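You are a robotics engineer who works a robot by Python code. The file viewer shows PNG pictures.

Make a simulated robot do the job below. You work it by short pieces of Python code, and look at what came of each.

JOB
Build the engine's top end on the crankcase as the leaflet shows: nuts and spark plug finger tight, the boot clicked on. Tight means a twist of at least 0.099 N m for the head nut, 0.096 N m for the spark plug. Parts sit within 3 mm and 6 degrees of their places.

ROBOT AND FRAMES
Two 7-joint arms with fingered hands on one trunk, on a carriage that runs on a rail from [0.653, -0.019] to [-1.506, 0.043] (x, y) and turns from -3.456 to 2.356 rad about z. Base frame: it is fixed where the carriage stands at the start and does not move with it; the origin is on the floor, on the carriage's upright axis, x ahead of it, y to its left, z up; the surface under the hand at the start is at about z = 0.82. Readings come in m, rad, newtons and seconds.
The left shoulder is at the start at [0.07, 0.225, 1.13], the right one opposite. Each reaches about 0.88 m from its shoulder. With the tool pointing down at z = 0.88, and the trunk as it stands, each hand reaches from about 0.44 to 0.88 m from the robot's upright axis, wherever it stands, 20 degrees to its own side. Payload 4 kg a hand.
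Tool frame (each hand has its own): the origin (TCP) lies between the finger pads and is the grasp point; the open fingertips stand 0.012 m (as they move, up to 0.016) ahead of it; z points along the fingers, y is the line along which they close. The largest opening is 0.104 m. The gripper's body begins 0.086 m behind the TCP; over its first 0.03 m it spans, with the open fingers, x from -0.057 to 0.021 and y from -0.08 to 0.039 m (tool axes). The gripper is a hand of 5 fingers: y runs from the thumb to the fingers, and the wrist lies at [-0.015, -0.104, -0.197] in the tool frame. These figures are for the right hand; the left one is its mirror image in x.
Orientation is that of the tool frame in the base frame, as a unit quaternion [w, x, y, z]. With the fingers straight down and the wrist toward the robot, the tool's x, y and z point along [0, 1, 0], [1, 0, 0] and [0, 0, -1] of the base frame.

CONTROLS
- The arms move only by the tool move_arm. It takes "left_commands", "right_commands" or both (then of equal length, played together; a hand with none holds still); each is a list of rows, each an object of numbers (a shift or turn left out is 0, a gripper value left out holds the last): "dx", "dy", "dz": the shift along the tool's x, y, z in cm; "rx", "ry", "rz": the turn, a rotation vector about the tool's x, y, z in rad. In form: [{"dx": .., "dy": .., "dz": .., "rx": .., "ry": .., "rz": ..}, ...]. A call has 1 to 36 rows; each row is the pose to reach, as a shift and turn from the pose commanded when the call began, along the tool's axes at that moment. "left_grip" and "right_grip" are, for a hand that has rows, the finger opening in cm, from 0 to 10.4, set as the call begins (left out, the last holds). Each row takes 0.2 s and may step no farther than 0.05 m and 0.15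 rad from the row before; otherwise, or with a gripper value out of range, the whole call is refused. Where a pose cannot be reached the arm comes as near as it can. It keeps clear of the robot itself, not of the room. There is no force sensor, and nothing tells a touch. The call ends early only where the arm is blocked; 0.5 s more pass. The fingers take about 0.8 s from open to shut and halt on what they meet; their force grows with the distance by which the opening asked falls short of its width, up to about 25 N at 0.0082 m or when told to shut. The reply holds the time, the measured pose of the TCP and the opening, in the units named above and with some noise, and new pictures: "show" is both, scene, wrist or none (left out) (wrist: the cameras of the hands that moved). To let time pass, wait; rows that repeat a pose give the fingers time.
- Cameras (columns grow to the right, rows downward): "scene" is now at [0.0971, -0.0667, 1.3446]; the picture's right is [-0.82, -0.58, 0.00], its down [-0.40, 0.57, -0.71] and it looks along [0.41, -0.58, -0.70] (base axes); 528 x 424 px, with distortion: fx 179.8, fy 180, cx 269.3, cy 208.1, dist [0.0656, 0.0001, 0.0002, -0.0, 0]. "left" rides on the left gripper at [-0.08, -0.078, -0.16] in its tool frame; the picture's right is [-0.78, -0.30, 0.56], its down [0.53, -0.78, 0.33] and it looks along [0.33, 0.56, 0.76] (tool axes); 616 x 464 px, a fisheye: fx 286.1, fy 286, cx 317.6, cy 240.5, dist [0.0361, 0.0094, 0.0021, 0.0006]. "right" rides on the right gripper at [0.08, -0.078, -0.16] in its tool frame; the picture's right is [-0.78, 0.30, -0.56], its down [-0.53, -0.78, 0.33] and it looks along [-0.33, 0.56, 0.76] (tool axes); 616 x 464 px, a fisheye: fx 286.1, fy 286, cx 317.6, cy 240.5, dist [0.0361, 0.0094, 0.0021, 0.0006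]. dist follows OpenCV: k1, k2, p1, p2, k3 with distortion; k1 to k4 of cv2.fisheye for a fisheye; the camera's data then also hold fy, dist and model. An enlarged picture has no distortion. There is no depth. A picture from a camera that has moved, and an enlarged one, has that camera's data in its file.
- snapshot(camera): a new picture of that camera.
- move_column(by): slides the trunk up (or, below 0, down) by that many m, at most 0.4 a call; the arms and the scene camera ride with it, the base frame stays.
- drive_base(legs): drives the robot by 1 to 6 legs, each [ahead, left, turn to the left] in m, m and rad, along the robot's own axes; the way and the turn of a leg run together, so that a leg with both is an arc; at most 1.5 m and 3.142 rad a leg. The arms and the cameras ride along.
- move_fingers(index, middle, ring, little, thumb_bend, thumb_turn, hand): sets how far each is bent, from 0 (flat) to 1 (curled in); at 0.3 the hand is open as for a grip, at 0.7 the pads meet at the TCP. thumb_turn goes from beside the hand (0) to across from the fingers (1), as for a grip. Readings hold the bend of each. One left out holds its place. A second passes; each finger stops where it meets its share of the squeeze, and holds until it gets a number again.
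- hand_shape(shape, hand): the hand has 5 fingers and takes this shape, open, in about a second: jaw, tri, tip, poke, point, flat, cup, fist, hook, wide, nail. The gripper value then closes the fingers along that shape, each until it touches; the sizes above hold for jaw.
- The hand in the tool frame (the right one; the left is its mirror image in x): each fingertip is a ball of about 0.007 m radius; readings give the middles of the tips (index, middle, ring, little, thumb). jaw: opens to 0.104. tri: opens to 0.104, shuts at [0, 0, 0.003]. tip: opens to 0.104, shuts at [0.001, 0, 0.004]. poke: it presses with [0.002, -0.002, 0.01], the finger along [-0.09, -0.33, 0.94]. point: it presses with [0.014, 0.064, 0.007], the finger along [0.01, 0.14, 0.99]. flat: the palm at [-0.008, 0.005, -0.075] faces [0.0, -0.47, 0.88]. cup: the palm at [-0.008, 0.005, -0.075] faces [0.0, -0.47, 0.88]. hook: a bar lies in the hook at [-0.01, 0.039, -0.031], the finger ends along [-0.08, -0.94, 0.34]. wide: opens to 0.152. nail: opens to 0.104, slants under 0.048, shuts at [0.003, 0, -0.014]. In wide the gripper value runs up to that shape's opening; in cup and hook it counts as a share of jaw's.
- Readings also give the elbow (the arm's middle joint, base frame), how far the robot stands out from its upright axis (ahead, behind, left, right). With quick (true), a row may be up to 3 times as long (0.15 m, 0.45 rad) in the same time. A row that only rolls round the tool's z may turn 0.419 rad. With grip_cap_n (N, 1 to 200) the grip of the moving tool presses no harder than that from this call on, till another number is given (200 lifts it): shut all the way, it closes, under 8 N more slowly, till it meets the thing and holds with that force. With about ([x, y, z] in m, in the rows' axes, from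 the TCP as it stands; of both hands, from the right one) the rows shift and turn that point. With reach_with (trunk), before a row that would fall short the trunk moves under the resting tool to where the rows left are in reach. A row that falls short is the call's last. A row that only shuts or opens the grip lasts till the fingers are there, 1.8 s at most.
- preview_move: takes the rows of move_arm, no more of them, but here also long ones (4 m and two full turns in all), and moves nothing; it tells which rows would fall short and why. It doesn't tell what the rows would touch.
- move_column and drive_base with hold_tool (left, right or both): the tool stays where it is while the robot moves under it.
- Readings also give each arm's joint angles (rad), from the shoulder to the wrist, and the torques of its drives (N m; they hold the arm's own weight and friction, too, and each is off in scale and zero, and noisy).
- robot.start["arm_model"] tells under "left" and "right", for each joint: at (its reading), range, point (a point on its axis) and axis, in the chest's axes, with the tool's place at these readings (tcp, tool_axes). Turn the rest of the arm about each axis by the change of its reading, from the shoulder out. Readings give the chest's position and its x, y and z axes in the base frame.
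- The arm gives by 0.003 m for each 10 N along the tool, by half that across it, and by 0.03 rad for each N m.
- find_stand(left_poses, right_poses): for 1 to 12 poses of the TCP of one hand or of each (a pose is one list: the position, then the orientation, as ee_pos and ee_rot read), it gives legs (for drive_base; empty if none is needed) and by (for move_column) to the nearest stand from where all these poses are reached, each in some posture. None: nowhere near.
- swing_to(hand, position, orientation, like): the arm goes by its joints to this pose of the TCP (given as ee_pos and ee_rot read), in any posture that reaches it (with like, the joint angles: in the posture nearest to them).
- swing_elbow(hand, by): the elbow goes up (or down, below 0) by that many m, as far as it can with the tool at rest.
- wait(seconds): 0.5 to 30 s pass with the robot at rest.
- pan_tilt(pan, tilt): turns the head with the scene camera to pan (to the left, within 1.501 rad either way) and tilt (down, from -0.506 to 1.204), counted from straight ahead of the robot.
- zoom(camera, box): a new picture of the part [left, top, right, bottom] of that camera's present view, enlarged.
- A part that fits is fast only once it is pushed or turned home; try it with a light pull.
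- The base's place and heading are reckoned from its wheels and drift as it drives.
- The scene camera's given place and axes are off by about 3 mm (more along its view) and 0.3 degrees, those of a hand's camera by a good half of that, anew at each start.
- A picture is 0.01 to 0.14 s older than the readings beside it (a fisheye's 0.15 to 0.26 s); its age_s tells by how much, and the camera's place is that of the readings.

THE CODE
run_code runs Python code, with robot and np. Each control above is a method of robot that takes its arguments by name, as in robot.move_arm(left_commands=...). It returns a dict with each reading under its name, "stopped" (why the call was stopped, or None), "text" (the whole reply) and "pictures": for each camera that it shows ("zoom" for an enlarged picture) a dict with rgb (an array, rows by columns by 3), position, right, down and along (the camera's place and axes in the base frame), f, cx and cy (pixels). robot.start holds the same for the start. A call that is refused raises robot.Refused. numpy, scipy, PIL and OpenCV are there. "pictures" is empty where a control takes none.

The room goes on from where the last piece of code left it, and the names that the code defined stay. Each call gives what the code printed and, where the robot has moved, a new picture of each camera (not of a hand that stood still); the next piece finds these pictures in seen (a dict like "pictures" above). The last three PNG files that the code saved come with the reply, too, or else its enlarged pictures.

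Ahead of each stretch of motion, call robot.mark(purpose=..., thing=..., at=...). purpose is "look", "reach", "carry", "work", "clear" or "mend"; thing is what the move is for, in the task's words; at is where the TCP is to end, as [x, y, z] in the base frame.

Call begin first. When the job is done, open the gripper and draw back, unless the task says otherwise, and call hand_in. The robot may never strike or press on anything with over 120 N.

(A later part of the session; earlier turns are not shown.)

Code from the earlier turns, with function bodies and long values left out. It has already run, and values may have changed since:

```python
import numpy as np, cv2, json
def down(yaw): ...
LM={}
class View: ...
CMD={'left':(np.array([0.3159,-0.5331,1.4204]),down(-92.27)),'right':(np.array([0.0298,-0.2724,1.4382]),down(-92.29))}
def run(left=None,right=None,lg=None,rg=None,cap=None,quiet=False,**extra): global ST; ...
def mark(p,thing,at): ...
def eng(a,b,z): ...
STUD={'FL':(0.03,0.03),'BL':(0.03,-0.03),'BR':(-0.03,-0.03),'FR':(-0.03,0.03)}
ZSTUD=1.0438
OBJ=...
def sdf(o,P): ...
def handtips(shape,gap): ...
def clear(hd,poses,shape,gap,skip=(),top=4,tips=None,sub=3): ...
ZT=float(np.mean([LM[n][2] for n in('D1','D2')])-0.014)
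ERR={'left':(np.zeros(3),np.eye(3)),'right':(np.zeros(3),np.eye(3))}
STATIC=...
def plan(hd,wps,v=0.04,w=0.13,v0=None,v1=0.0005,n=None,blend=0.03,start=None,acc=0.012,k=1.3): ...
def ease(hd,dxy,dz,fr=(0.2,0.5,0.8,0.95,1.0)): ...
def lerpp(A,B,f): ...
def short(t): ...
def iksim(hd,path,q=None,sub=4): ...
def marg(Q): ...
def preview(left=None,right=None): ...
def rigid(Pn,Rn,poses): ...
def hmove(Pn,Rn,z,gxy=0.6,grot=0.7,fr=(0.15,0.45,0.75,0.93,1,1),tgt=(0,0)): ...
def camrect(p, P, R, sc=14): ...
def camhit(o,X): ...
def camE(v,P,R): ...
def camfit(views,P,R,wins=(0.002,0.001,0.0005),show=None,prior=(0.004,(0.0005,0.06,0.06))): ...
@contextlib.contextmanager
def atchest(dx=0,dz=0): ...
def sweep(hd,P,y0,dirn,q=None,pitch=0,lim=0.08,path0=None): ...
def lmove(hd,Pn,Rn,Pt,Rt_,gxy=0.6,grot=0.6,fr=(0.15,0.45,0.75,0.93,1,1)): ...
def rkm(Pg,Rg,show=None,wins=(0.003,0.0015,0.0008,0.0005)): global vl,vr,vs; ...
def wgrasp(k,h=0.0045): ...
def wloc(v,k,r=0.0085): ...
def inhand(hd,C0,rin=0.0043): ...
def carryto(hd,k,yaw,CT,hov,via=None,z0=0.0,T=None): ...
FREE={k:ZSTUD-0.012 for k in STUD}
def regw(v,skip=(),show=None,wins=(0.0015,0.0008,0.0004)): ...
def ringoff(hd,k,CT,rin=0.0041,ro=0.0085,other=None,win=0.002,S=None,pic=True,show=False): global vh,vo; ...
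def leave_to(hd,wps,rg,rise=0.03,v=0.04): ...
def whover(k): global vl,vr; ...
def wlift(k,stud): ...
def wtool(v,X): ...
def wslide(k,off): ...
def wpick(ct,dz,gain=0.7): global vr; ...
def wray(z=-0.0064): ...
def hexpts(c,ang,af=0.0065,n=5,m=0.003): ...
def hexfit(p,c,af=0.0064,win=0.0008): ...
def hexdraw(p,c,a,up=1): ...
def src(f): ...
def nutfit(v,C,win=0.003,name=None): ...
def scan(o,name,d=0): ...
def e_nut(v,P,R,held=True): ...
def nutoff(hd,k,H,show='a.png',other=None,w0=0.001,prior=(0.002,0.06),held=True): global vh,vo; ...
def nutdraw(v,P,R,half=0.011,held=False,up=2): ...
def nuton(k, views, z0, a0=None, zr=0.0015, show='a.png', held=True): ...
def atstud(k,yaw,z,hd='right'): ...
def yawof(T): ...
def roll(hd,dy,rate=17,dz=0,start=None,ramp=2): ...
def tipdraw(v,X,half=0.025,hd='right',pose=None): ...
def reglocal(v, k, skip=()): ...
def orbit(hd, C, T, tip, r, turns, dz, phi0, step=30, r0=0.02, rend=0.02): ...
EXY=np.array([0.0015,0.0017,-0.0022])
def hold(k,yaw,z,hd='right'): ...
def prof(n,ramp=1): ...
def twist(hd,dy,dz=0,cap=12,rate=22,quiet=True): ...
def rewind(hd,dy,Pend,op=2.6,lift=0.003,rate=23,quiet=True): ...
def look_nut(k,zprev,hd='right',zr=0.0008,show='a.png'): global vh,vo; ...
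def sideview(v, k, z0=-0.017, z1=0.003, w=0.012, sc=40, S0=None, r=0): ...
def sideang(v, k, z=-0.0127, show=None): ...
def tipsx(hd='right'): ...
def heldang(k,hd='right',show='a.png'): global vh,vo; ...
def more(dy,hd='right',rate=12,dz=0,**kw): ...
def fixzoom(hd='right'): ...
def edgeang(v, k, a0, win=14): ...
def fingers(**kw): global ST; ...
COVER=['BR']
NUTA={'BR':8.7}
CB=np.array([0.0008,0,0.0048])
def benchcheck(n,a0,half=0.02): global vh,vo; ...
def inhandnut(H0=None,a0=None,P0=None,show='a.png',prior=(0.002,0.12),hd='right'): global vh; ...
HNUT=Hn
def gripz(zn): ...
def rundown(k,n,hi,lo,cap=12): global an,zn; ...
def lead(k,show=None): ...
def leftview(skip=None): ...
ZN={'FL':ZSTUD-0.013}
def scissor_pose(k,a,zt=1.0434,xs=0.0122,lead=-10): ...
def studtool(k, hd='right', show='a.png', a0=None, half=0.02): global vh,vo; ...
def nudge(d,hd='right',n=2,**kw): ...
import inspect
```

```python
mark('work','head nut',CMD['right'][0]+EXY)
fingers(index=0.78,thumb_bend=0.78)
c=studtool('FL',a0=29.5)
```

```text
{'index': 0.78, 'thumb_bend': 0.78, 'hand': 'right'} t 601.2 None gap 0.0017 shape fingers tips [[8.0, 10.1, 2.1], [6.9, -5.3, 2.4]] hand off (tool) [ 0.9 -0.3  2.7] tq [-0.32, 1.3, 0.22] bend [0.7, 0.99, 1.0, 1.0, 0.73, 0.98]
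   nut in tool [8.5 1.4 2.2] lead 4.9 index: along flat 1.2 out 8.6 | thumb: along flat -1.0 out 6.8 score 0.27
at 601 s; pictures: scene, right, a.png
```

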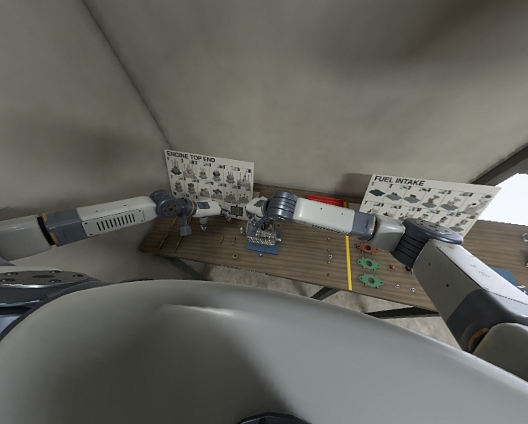

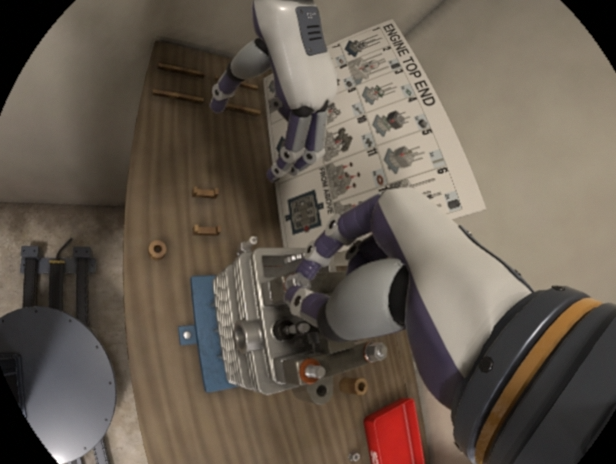

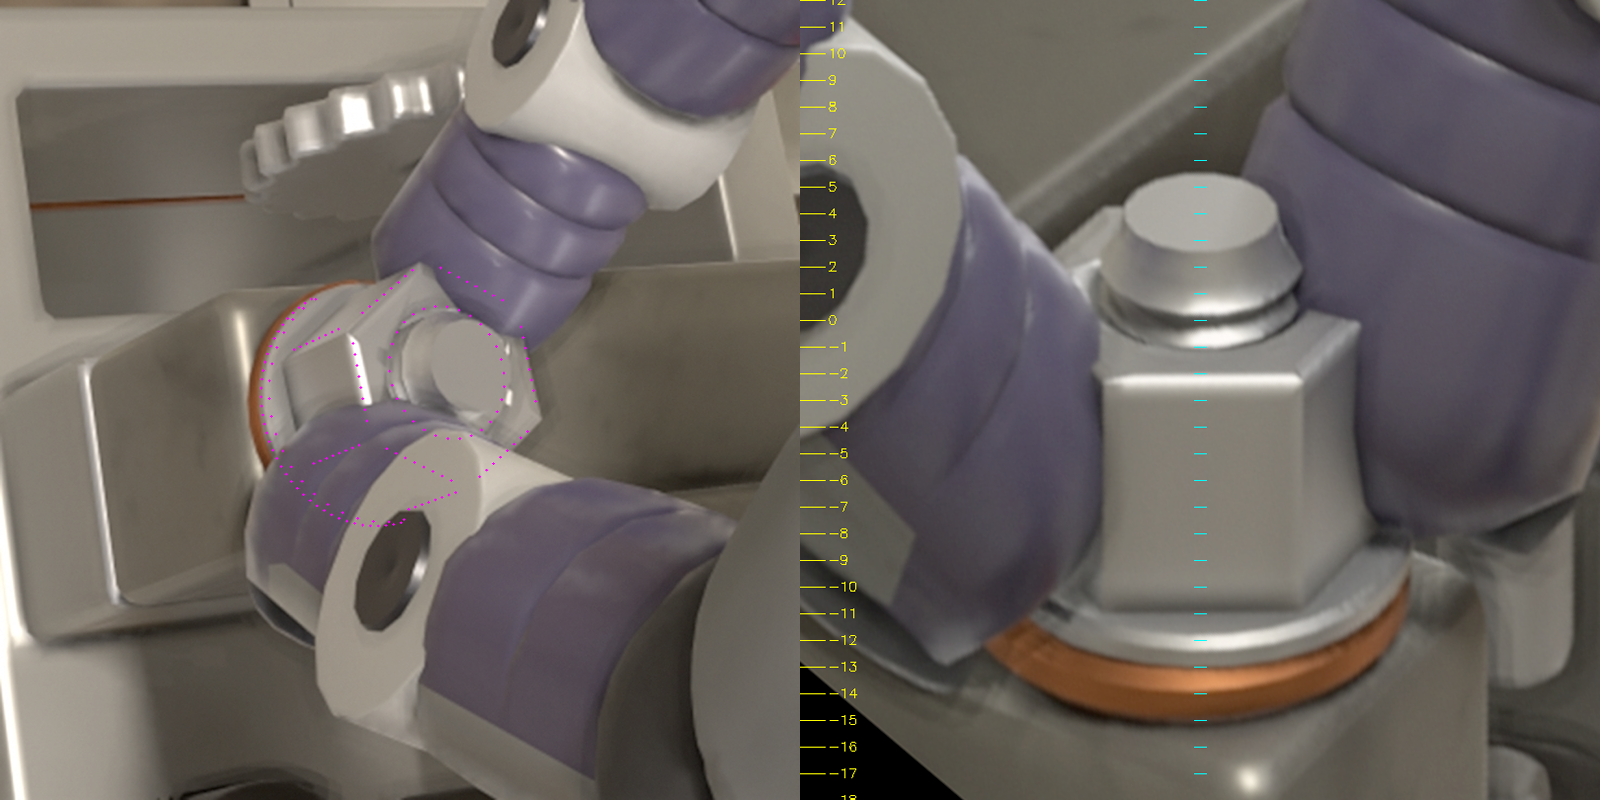

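```python
fingers(thumb_turn=0.91)
c=studtool('FL',a0=29.5)
```

```text
{'thumb_turn': 0.91, 'hand': 'right'} t 602.1 None gap 0.0017 shape fingers tips [[7.9, 10.6, 2.6], [9.3, -5.9, 2.1]] hand off (tool) [ 0.6 -0.3  2.7] tq [-0.32, 1.28, 0.31] bend [0.69, 0.99, 1.0, 1.0, 0.71, 0.98]
   nut in tool [9.  1.7 2.2] lead 4.8 index: along flat 1.8 out 8.7 | thumb: along flat 1.0 out 7.6 score 0.25
at 602 s; pictures: scene, a.png
```

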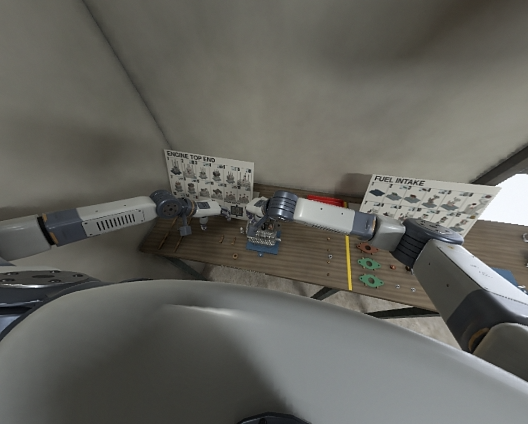

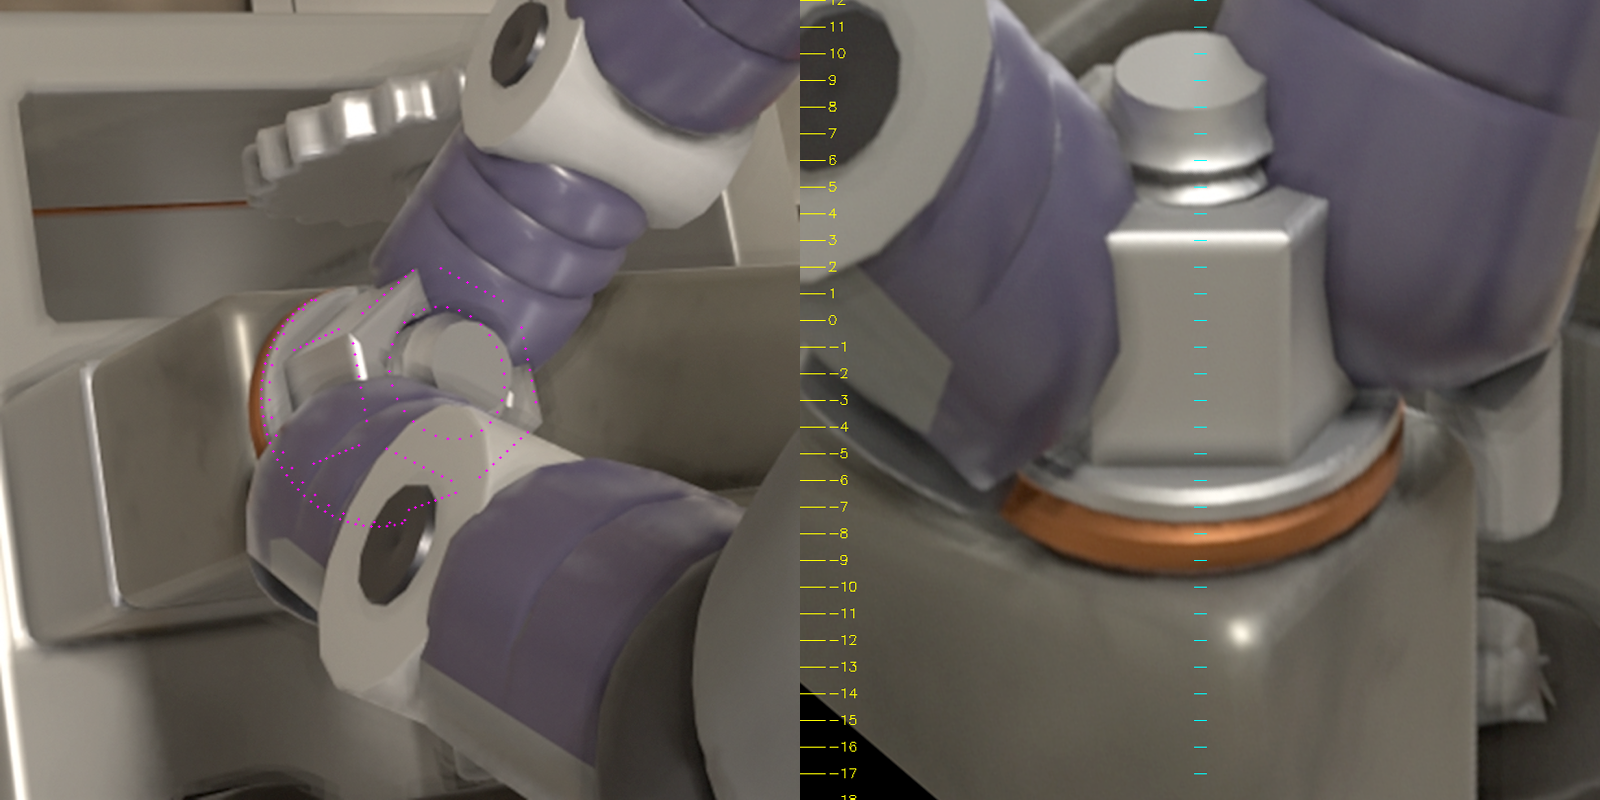

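```python
fingers(thumb_turn=0.882)
c=studtool('FL',a0=29.5)
```

```text
{'thumb_turn': 0.882, 'hand': 'right'} t 603.4 None gap 0.0026 shape fingers tips [[6.7, 5.7, -0.4], [20.3, 12.6, -8.2]] hand off (tool) [1.2 4.2 4.2] tq [0.21, -0.23, -0.07] bend [0.72, 0.99, 1.0, 1.0, 0.86, 0.94]
   nut in tool [ 8.  -3.7  1.3] lead 4.9 index: along flat 2.1 out 9.3 | thumb: along flat 10.8 out -17.3 score 0.32
at 603 s; pictures: scene, right, a.png
```

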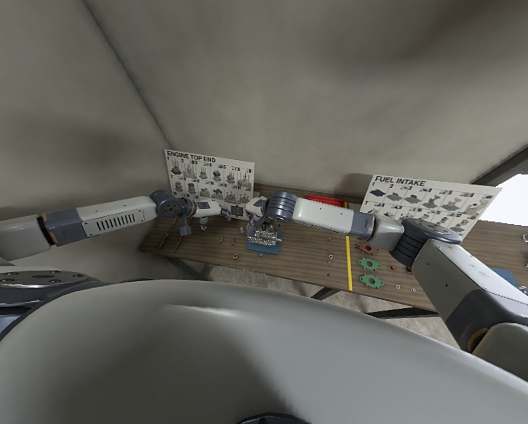

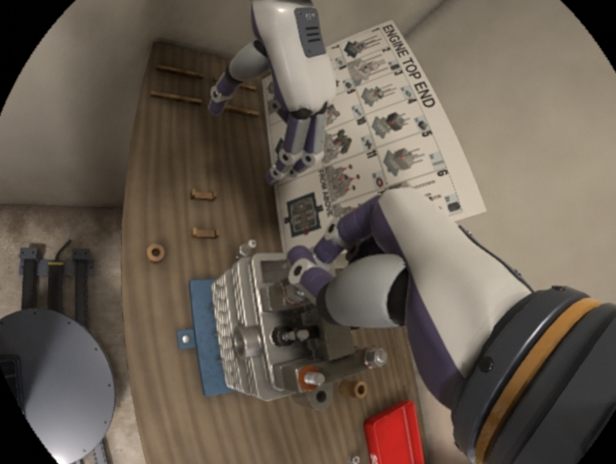

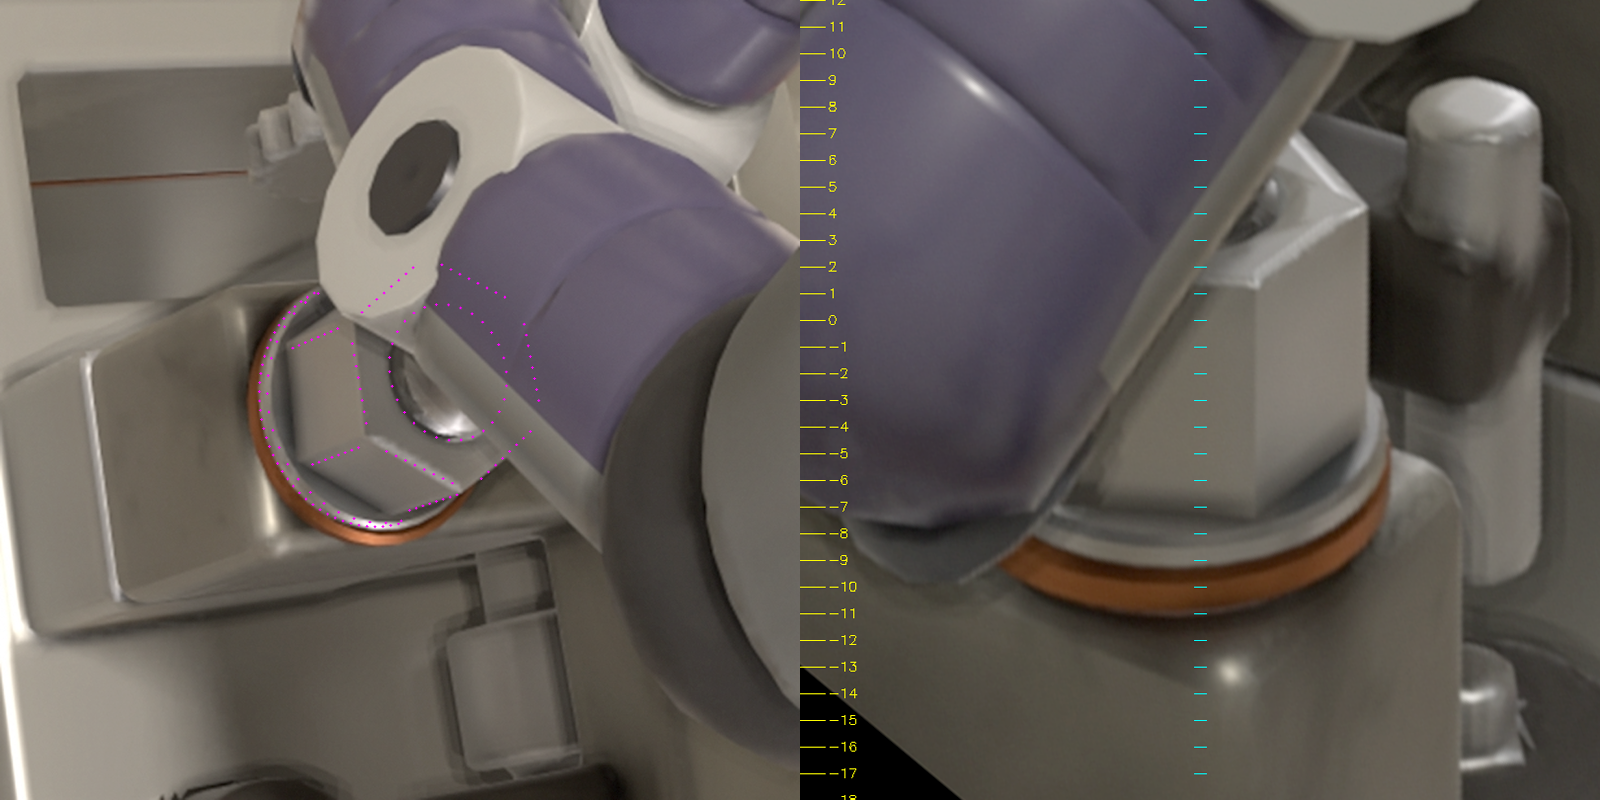

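```python
mark('clear','head nut',CMD['right'][0]+EXY)
fingers(index=0.58,thumb_bend=0.56,thumb_turn=0.84)
c=studtool('FL',a0=29.5,show=None)
z1,a1=look_nut('FL',ZSTUD-0.0131); print((z1-ZSTUD)*1000,a1)
```

```text
{'index': 0.58, 'thumb_bend': 0.56, 'thumb_turn': 0.84, 'hand': 'right'} t 604.8 None gap 0.0389 shape fingers tips [[5.3, 23.7, 3.0], [22.5, -28.7, 1.8]] hand off (tool) [0.7 0.6 3. ] tq [-0.21, 0.51, 0.08] bend [0.58, 0.99, 1.0, 1.0, 0.56, 0.88]
   nut in tool [ 7.3 -0.   2.3] lead 5.0 index: along flat 4.0 out 23.5 | thumb: along flat 17.6 out 27.3 score 0.33
nut FL grid 0.459 24.0 -13.3 fit [  0.52   0.31 -12.88] angle 23.9 tilt [1.1 0.3]
    nut in tool [ 9.43 -2.23 -3.33] angle by hand cam 24.7
-12.879548247769046 23.91203519230242
at 605 s; pictures: scene, right, a.png
```

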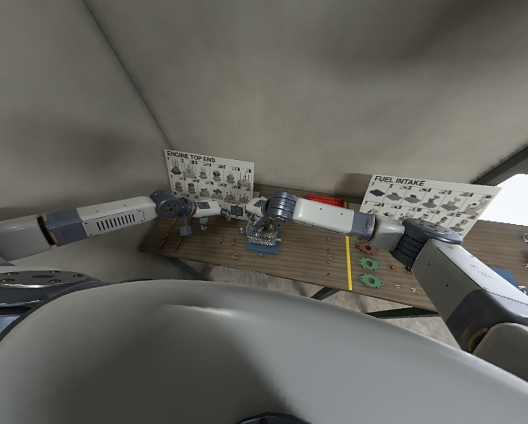

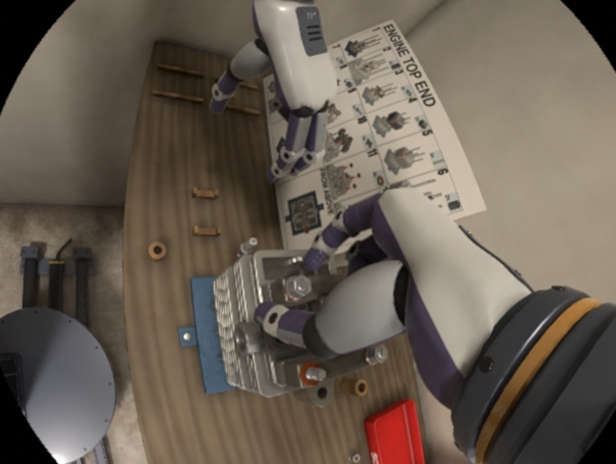

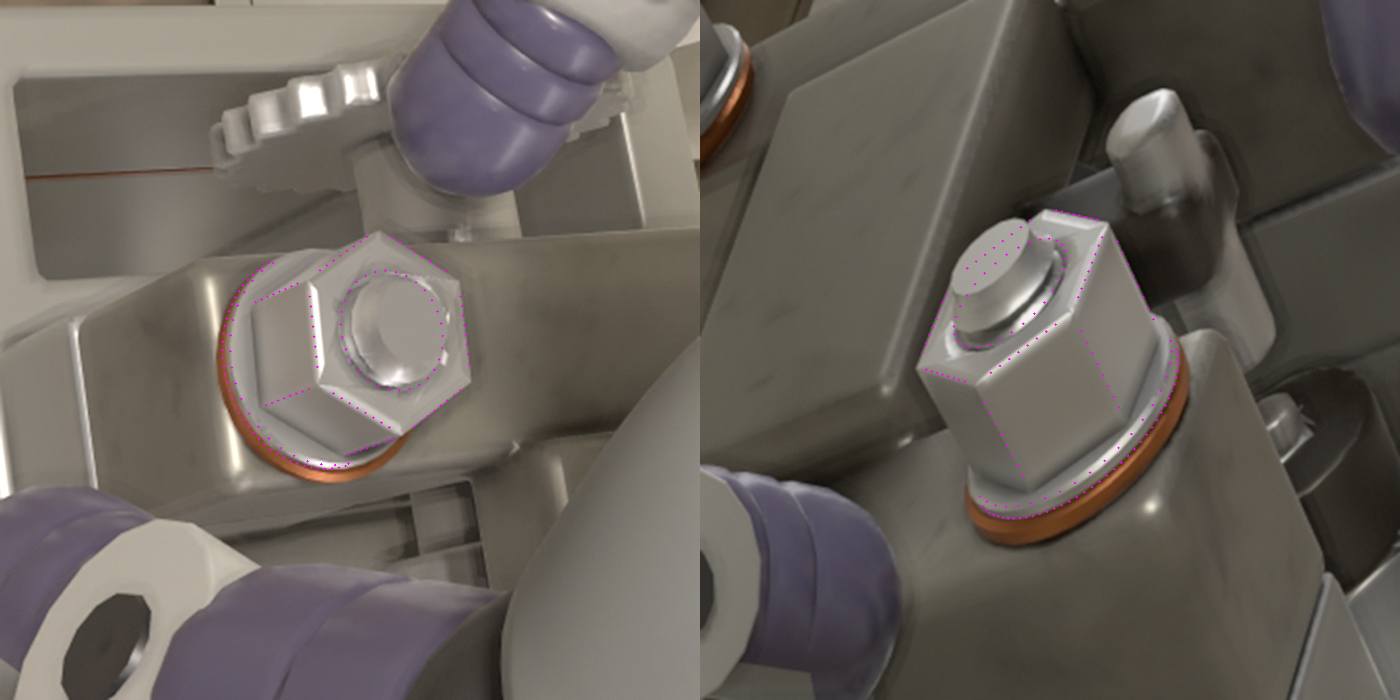

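```python
COVER.append('FL'); NUTA['FL']=24.2; ZN['FL']=ZSTUD-0.0131
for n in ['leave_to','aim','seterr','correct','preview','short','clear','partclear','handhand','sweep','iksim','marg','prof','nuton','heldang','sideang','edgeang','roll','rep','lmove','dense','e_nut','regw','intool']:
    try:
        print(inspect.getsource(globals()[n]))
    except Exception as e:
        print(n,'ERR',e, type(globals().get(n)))
print(type(OBJ), list(OBJ) if isinstance(OBJ,dict) else len(OBJ)); print(STATIC if isinstance(STATIC,(list,tuple)) and len(str(STATIC))<2000 else type(STATIC)); print(ERR,EXY,CB,HNUT); print({k_:np.round(v_,4) for k_,v_ in LM.items()})
```

```text
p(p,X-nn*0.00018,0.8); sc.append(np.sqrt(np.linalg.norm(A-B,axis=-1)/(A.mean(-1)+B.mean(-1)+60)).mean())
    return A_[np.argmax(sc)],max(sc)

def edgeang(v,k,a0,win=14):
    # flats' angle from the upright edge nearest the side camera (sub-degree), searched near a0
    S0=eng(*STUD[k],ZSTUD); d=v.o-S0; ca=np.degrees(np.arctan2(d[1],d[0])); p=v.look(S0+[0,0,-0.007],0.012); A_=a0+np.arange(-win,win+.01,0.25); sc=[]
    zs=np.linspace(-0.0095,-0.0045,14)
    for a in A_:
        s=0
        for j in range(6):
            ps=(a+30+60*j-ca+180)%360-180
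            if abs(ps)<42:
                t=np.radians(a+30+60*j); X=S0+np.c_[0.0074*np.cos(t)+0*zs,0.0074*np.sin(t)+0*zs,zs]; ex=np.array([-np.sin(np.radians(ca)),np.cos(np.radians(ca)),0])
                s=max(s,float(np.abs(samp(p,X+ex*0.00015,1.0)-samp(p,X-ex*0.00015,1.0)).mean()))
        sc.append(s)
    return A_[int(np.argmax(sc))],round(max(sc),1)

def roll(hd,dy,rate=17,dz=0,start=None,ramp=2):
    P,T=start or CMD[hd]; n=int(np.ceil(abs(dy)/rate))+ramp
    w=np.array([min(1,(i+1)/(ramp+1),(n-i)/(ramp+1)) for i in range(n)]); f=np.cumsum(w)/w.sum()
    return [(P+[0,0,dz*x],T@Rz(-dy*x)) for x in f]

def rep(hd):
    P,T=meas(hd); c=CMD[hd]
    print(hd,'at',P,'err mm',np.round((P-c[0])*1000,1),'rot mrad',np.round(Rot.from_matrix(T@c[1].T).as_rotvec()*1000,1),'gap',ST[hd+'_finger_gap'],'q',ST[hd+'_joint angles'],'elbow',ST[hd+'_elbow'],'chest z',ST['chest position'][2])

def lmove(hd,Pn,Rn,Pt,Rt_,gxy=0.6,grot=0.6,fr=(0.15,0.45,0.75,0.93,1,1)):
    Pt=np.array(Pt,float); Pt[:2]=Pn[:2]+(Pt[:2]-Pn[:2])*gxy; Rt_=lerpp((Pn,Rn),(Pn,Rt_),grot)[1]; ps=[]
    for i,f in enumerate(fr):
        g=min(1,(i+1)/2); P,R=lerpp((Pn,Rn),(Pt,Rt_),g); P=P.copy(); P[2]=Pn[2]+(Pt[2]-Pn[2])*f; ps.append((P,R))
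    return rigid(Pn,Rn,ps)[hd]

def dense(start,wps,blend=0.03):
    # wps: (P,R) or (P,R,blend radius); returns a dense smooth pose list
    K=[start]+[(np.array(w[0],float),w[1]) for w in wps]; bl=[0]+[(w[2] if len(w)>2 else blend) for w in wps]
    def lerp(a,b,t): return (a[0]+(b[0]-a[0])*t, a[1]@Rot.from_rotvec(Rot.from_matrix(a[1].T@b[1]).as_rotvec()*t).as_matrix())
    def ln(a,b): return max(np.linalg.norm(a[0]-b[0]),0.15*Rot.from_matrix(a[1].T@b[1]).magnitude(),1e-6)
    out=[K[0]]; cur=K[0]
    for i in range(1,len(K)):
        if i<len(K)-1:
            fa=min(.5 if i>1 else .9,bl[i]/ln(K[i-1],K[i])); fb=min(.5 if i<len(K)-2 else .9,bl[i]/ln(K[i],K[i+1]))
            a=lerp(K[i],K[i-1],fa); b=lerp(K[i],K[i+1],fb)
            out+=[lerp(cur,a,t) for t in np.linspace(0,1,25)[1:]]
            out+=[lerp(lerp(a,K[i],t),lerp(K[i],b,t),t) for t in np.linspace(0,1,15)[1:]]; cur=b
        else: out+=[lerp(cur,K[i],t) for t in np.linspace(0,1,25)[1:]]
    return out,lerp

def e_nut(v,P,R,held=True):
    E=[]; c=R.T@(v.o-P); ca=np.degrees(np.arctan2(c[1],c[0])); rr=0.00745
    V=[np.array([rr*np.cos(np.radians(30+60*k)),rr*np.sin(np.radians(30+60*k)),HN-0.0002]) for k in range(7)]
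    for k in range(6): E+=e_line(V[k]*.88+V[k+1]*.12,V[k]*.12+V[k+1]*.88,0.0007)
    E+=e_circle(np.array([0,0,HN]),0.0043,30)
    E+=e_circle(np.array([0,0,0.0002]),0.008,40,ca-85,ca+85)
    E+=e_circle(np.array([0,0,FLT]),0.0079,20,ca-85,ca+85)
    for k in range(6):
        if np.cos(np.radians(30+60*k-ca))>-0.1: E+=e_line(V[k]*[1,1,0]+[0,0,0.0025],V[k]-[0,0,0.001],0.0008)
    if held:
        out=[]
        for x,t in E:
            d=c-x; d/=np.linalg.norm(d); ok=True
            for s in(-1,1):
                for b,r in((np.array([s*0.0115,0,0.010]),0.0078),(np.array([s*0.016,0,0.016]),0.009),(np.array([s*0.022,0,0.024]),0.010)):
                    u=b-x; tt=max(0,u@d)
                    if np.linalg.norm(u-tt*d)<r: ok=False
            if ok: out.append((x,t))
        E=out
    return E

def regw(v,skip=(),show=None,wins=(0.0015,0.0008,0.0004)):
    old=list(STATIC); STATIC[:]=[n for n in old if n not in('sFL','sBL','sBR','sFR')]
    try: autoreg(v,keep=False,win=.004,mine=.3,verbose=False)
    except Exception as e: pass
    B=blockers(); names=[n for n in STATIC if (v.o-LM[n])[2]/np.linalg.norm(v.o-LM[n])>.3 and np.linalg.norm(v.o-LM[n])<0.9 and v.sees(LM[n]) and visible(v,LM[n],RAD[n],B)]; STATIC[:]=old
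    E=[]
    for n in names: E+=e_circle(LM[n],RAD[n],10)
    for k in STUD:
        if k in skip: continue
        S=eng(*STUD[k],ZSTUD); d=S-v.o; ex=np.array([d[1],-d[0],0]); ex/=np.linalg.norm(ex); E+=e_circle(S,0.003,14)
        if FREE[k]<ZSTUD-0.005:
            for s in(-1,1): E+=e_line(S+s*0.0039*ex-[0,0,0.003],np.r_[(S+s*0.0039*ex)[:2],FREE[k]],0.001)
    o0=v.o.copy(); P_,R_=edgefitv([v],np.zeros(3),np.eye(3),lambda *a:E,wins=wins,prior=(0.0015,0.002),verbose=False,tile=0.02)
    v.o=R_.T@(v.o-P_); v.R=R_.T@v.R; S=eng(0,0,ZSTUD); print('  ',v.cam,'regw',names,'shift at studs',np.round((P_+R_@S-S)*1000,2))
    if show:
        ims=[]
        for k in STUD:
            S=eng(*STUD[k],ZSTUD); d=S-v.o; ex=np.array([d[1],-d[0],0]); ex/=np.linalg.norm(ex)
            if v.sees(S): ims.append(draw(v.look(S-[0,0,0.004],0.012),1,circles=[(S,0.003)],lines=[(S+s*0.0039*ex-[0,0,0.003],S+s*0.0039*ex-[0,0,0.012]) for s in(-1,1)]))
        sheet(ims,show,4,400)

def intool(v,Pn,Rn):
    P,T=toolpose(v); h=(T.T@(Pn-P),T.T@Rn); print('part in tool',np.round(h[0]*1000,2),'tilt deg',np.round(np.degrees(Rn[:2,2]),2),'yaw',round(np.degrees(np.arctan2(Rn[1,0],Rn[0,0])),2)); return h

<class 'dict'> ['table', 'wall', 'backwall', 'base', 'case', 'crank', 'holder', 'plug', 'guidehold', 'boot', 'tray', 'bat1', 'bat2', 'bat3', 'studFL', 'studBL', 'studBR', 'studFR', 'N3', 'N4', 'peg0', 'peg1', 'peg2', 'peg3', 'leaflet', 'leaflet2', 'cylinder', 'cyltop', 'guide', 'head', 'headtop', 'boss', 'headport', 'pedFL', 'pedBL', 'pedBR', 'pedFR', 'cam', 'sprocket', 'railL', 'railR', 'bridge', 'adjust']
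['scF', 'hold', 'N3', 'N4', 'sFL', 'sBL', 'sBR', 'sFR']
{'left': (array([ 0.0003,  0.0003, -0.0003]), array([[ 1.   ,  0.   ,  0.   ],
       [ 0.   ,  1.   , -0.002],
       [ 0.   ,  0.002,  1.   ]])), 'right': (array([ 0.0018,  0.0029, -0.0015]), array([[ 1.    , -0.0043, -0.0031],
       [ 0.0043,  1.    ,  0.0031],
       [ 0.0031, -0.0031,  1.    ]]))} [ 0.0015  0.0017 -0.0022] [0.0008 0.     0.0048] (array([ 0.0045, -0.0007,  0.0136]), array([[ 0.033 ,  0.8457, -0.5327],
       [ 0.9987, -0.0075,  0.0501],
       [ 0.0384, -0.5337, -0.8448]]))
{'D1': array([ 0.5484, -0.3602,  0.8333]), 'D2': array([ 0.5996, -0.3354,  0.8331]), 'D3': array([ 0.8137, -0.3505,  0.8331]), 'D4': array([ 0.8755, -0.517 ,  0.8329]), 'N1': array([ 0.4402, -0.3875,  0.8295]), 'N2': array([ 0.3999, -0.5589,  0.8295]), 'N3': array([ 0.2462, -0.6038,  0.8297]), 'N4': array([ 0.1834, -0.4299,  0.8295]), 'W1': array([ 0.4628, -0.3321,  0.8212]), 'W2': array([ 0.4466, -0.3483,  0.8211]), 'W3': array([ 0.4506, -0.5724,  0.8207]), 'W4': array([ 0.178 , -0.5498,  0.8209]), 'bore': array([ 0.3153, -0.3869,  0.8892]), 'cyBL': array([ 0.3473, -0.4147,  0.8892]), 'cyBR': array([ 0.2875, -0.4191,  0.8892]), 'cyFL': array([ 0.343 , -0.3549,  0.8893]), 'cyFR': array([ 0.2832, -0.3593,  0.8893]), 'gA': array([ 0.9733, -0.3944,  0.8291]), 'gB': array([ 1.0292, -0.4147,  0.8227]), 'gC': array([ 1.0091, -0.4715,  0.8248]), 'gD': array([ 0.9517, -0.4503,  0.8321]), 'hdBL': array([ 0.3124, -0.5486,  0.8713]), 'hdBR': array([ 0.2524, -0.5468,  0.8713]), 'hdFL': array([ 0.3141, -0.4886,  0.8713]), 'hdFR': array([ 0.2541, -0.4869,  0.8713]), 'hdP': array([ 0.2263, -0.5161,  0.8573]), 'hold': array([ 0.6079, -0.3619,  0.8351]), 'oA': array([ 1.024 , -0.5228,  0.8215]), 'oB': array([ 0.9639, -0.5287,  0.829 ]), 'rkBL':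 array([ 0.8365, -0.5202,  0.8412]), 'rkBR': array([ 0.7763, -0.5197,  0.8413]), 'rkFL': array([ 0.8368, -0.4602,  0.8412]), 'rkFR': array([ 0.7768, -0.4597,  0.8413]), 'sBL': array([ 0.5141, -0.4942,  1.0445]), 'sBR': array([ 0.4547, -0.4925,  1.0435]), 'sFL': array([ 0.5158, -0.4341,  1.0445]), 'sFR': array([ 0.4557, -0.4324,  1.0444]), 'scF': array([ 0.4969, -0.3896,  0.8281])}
at 605 s; pictures: none, as the robot has not moved
```

```python
import os,glob
print([f for f in os.listdir('.') if not f[0].isdigit()][:100])
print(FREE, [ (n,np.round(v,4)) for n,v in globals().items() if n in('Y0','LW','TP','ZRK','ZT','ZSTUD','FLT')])
for n in ('plug','boot','tray','N3','N4','peg0','peg1','peg2','peg3','boss','headport','headtop'): print(n,OBJ[n])
print(np.round(HNUT[1],3), np.degrees(np.arccos(-HNUT[1][2,2])))
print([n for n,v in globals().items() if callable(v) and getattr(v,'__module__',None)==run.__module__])
```

```text
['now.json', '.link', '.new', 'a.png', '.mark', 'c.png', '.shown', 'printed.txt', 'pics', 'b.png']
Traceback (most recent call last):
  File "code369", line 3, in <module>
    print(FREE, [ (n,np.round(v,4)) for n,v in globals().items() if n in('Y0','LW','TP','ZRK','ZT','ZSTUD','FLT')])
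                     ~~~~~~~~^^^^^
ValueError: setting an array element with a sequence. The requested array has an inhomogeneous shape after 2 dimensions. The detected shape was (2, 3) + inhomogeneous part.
at 605 s; pictures: none, as the robot has not moved
```

```python
print(FREE)
for n in ('Y0','LW','TP','ZRK','ZT','ZSTUD','FLT'): print(n,globals().get(n))
for n in ('plug','boot','tray','N3','N4','peg0','peg1','peg2','peg3','boss','headport','headtop'): print(n,OBJ[n])
print(np.round(HNUT[1],3), np.degrees(np.arccos(-HNUT[1][2,2])))
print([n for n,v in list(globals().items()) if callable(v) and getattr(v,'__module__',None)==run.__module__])
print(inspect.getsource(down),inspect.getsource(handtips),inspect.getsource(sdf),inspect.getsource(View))
```

```text
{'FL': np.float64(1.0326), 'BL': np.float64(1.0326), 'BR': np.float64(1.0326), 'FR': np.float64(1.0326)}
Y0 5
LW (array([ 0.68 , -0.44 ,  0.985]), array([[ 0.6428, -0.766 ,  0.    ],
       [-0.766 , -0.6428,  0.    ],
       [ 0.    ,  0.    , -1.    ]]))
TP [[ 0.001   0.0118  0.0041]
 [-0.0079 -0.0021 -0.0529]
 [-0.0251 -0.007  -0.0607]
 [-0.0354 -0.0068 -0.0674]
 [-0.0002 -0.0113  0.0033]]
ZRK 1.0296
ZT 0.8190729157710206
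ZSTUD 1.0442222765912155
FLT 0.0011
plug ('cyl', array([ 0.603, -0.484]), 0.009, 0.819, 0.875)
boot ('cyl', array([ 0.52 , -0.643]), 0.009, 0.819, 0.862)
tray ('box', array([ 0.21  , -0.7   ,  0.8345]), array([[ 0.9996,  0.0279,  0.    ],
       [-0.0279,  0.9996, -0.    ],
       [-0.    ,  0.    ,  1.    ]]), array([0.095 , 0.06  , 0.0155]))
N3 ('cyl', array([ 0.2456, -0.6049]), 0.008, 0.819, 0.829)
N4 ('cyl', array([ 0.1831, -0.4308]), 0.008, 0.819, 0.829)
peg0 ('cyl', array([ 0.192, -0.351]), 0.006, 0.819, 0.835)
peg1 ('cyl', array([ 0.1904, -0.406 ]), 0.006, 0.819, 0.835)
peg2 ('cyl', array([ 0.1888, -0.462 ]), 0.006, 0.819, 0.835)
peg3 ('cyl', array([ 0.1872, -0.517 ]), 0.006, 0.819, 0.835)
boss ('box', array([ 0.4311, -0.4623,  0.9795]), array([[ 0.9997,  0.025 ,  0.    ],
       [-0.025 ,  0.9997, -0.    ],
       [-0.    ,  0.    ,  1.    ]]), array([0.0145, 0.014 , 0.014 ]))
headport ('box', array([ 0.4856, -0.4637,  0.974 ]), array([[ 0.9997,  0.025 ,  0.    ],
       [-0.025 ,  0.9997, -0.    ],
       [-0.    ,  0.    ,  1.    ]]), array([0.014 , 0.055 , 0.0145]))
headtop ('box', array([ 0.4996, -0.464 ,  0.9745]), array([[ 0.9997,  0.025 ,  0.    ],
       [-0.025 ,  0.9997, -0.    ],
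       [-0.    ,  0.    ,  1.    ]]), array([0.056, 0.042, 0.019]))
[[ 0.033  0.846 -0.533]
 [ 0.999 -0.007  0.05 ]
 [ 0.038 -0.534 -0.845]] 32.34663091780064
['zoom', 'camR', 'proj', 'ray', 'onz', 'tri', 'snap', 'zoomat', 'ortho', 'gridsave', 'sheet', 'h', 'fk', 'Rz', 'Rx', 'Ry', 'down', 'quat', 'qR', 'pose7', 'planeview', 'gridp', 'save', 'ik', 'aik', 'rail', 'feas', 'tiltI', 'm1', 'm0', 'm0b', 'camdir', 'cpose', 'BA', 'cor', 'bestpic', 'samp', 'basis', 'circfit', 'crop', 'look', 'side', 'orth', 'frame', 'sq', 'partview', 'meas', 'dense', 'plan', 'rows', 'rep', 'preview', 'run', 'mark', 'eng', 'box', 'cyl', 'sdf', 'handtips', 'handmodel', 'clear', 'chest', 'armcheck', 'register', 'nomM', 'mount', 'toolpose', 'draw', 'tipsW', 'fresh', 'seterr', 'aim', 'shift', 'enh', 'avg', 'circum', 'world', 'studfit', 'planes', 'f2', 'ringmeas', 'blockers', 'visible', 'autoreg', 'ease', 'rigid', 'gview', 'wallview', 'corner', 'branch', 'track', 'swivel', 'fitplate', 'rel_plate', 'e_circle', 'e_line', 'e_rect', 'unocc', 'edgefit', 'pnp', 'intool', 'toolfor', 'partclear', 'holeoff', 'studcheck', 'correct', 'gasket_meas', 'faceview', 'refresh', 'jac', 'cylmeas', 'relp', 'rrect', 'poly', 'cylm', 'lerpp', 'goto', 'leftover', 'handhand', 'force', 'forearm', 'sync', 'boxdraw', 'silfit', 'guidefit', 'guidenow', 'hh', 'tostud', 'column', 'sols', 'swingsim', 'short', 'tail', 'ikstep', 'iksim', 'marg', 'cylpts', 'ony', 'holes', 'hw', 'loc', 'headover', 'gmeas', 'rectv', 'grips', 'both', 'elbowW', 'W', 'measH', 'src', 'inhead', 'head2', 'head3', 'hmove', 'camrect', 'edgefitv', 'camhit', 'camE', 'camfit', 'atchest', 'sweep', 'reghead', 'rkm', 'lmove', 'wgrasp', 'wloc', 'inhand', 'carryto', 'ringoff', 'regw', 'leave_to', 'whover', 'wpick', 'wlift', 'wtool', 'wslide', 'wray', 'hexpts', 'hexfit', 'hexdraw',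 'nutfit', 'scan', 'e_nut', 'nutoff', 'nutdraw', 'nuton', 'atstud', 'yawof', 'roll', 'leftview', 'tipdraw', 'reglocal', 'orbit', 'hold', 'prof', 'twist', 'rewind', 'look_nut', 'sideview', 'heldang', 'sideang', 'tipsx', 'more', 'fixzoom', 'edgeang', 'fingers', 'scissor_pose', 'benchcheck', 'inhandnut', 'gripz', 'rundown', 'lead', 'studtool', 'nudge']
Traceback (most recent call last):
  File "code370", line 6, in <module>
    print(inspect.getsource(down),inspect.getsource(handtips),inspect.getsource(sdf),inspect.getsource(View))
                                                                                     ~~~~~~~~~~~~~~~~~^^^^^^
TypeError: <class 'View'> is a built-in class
at 605 s; pictures: none, as the robot has not moved
```

```python
for kk in ('FL','BR'): OBJ['nut'+kk]=('cyl',eng(*STUD[kk],0)[:2],0.008,1.03,1.0416)
n='N4'; Tg=down(-34); Pg=np.r_[LM[n][:2],ZT+0.0092]-Tg@CB
Ph=Pg+[0,0,0.028]
P,T=CMD['right']
path=plan('right',[(P+[0,0,0.035],T,0.02),(np.r_[0.36,-0.435,1.07],Tg,0.08),(Ph-EXY+[0,0,0.05],Tg,0.05),(Ph-EXY,Tg)],v=0.045,v0=0.006)
print(len(path),Pg, clear('right',path[3:],'tip',0.023,tips=None,skip=('N4',)), clear('right',[(Pg,Tg)],'tip',0.023,skip=('N4','table')))
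Q,wv=iksim('right',path+[(Pg,Tg)]); print(wv,marg(Q),np.round(Q[-1],2)); print(short(preview(right=path)))
```

```text
15 [ 0.1829 -0.4306  0.8331] [(22.9, 'peg2', 'f0'), (24.7, 'studFR', 'f0'), (27.2, 'peg1', 'thumb'), (34.2, 'table', 'f0')] [(11.1, 'peg2', 'f0'), (13.5, 'peg1', 'thumb'), (48.3, 'peg3', 'f2'), (58.8, 'peg0', 'thumb')]
0.0001 [1.99 0.64 0.71 0.46 1.58 0.89 2.41] [ 0.84  0.82 -1.85  1.45  1.28 -0.12 -0.33]
every row is in reach
at 605 s; pictures: scene
```

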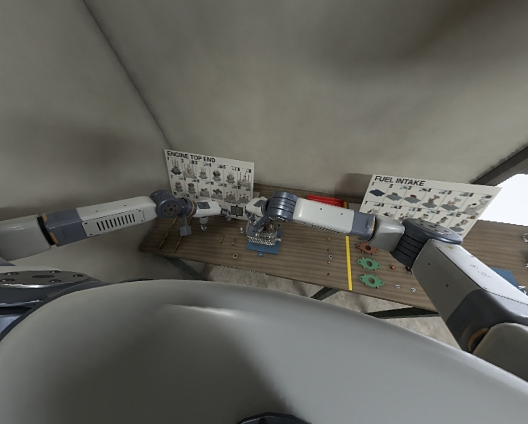

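```python
print(np.round(Q,2))
for n,ys in (('N4',(-34,26)),('N3',(-52.5,7.5,-112.5))):
  for y in ys:
    Tg=down(y); Pg=np.r_[LM[n][:2],ZT+0.0092]-Tg@CB; Ph=Pg+[0,0,0.028]
    p_=plan('right',[(P+[0,0,0.035],T,0.02),(np.r_[0.36,(-0.435+Pg[1])/2,1.07],lerpp((P,T),(P,Tg),.5)[1],0.08),(Ph-EXY+[0,0,0.05],Tg,0.05),(Ph-EXY,Tg)],v=0.045,v0=0.006)
    Q_,wv=iksim('right',p_+[(Pg,Tg)]); print(n,y,wv,marg(Q_),np.round(Q_[-1],2),clear('right',[(Pg,Tg)],'tip',0.023,skip=(n,'table'),top=2))
```

```text
[[ 0.95  0.24 -1.48  1.79  0.62 -1.08  0.59]
 [ 0.98  0.27 -1.46  1.85  0.66 -1.11  0.59]
 [ 0.97  0.37 -1.45  1.92  0.68 -1.09  0.57]
 [ 0.97  0.5  -1.45  1.99  0.71 -1.04  0.52]
 [ 0.95  0.63 -1.46  2.04  0.75 -0.97  0.46]
 [ 0.93  0.74 -1.47  2.05  0.77 -0.87  0.38]
 [ 0.9   0.83 -1.49  2.02  0.79 -0.77  0.3 ]
 [ 0.87  0.9  -1.53  1.97  0.82 -0.65  0.21]
 [ 0.85  0.94 -1.57  1.89  0.88 -0.53  0.11]
 [ 0.84  0.97 -1.63  1.8   0.98 -0.41 -0.02]
 [ 0.84  0.96 -1.69  1.7   1.07 -0.31 -0.14]
 [ 0.84  0.92 -1.74  1.62  1.14 -0.24 -0.21]
 [ 0.84  0.9  -1.77  1.57  1.17 -0.21 -0.24]
 [ 0.84  0.89 -1.77  1.56  1.18 -0.2  -0.25]
 [ 0.84  0.89 -1.78  1.56  1.19 -0.2  -0.25]
 [ 0.84  0.82 -1.85  1.45  1.28 -0.12 -0.33]]
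N4 -34 0.0001 [1.99 0.64 0.7  0.46 1.58 0.89 2.41] [ 0.85  0.82 -1.86  1.45  1.28 -0.11 -0.32] [(11.1, 'peg2', 'f0'), (13.5, 'peg1', 'thumb')]
N4 26 0.0 [1.89 0.64 1.02 0.59 0.95 0.91 1.06] [ 0.77  0.62 -1.51  1.07  1.92 -1.01 -1.94] [(4.7, 'peg1', 'f0'), (18.8, 'peg2', 'thumb')]
N3 -52.5 0.0 [1.96 0.64 1.08 0.65 1.57 0.9  2.41] [ 0.81  0.41 -1.49  0.89  1.29 -0.33 -0.24] [(10.3, 'tray', 'f0'), (70.6, 'peg3', 'thumb')]
N3 7.5 0.0273 [1.88 0.52 1.08 0.21 0.94 0.84 1.02] [ 0.9   0.12 -1.27  0.24  1.92 -1.07 -1.99] [(19.0, 'tray', 'f2'), (31.4, 'leaflet2', 'wrist')]
N3 -112.5 0.0 [1.82 0.64 1.08 0.61 2.22 0.72 1.5 ] [ 0.66  0.27 -1.27  0.99  0.08 -0.96  1.5 ] [(3.4, 'tray', 'f0'), (73.7, 'head', 'camera')]
at 605 s; pictures: none, as the robot has not moved
```

```python
n='N4'; Tg=down(-34); Pg=np.r_[LM[n][:2],ZT+0.0092]-Tg@CB; Ph=Pg+[0,0,0.028]
mark('reach','head nut',Pg)
run(right=path+[path[-1]],rg=2.3,cap=200)
print(tipsx()); dN=benchcheck('N4',26)
```

```text
t 608.1
right at [ 0.1815 -0.4332  0.8605] err mm [ 0.1 -0.9 -2.8] rot mrad [ 0.1 -4.5  0.9] gap 0.022 q [0.827, 0.881, -1.765, 1.541, 1.234, -0.199, -0.304] elbow [-0.0827, -0.2316, 1.2781] chest z 1.4379
  > right joints allow a turn about the tool's z of: [0.0, 0.0]
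[[-0.5, 18.3, 4.8], [0.6, -19.3, 3.7]]
edges [('right', 160, 0.09)]
nut from the balls middle [  0.53   2.1  -29.04] in tool [ 2.86 -0.82 33.83] angle 25.7
at 608 s; pictures: scene, right, a.png
```

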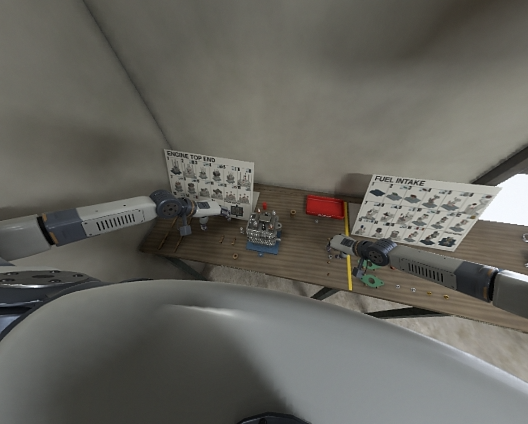

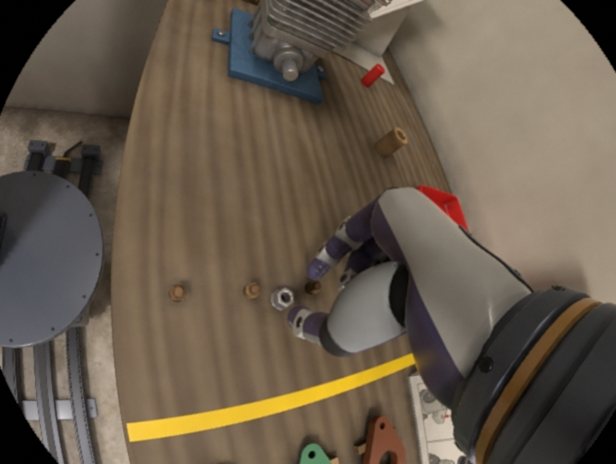

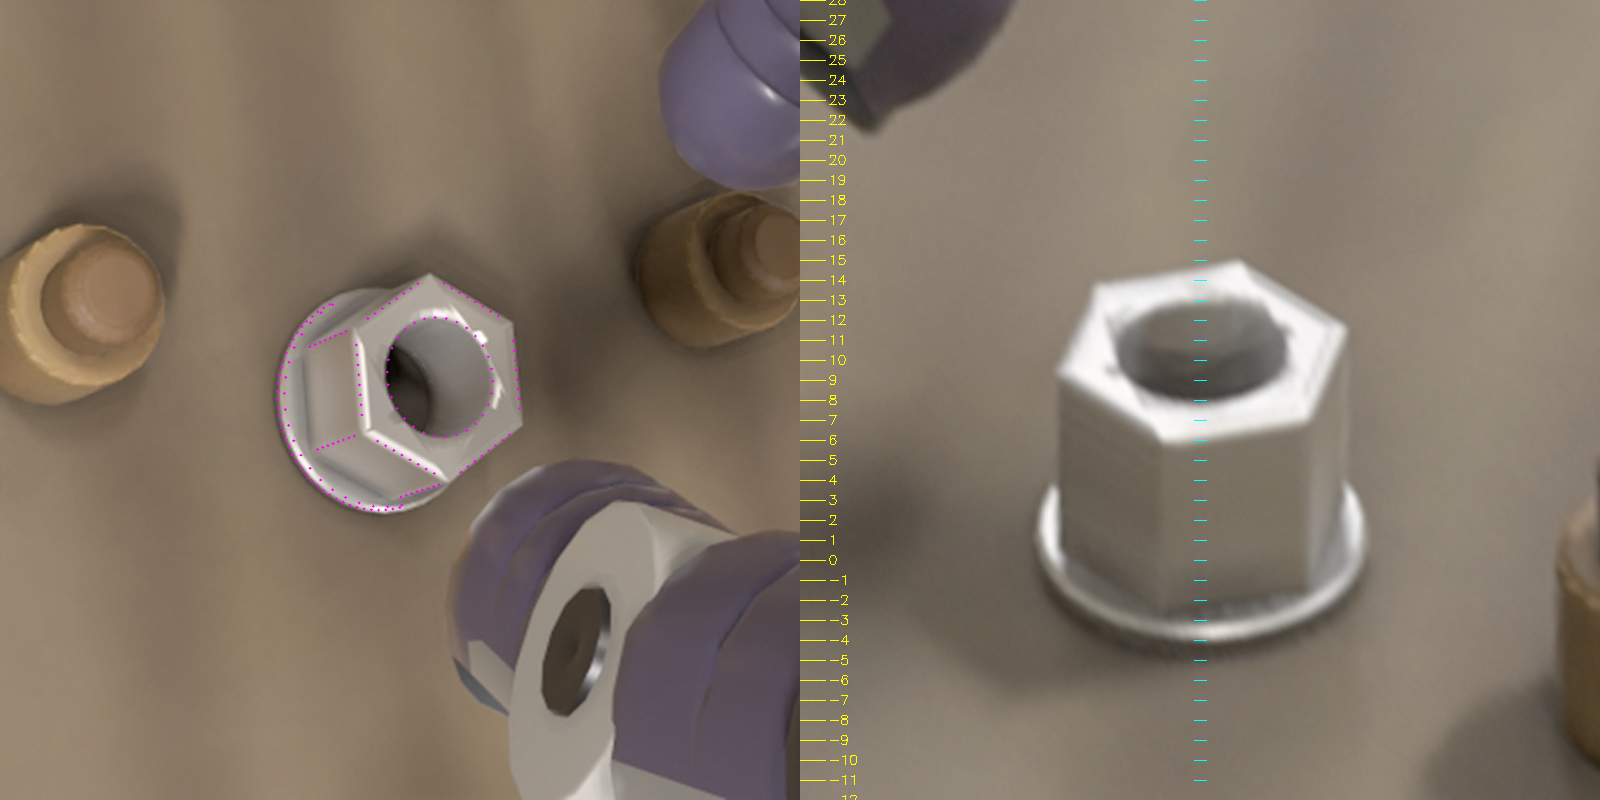

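```python
run(right=ease('right',[0.0004,0.0018],-0.0275,fr=(0.15,0.42,0.7,0.88,0.97,1.0)))
print(tipsx()); dN=benchcheck('N4',25.7)
```

```text
t 609.8
right at [ 0.1844 -0.4305  0.8322] err mm [ 2.6 -0.  -3.6] rot mrad [-0.8 -2.7 -0.9] gap 0.022 q [0.841, 0.819, -1.859, 1.445, 1.325, -0.11, -0.363] elbow [-0.0693, -0.2428, 1.2713] chest z 1.4386
  > right joints allow a turn about the tool's z of: [0.0, 0.0]
[[-0.5, 18.3, 4.8], [0.6, -19.3, 3.7]]
edges [('right', 162, 0.095)]
nut from the balls middle [-1.5  -1.01 -0.44] in tool [-0.87 -0.68  5.24] angle 26.4
at 610 s; pictures: scene, right, a.png
```

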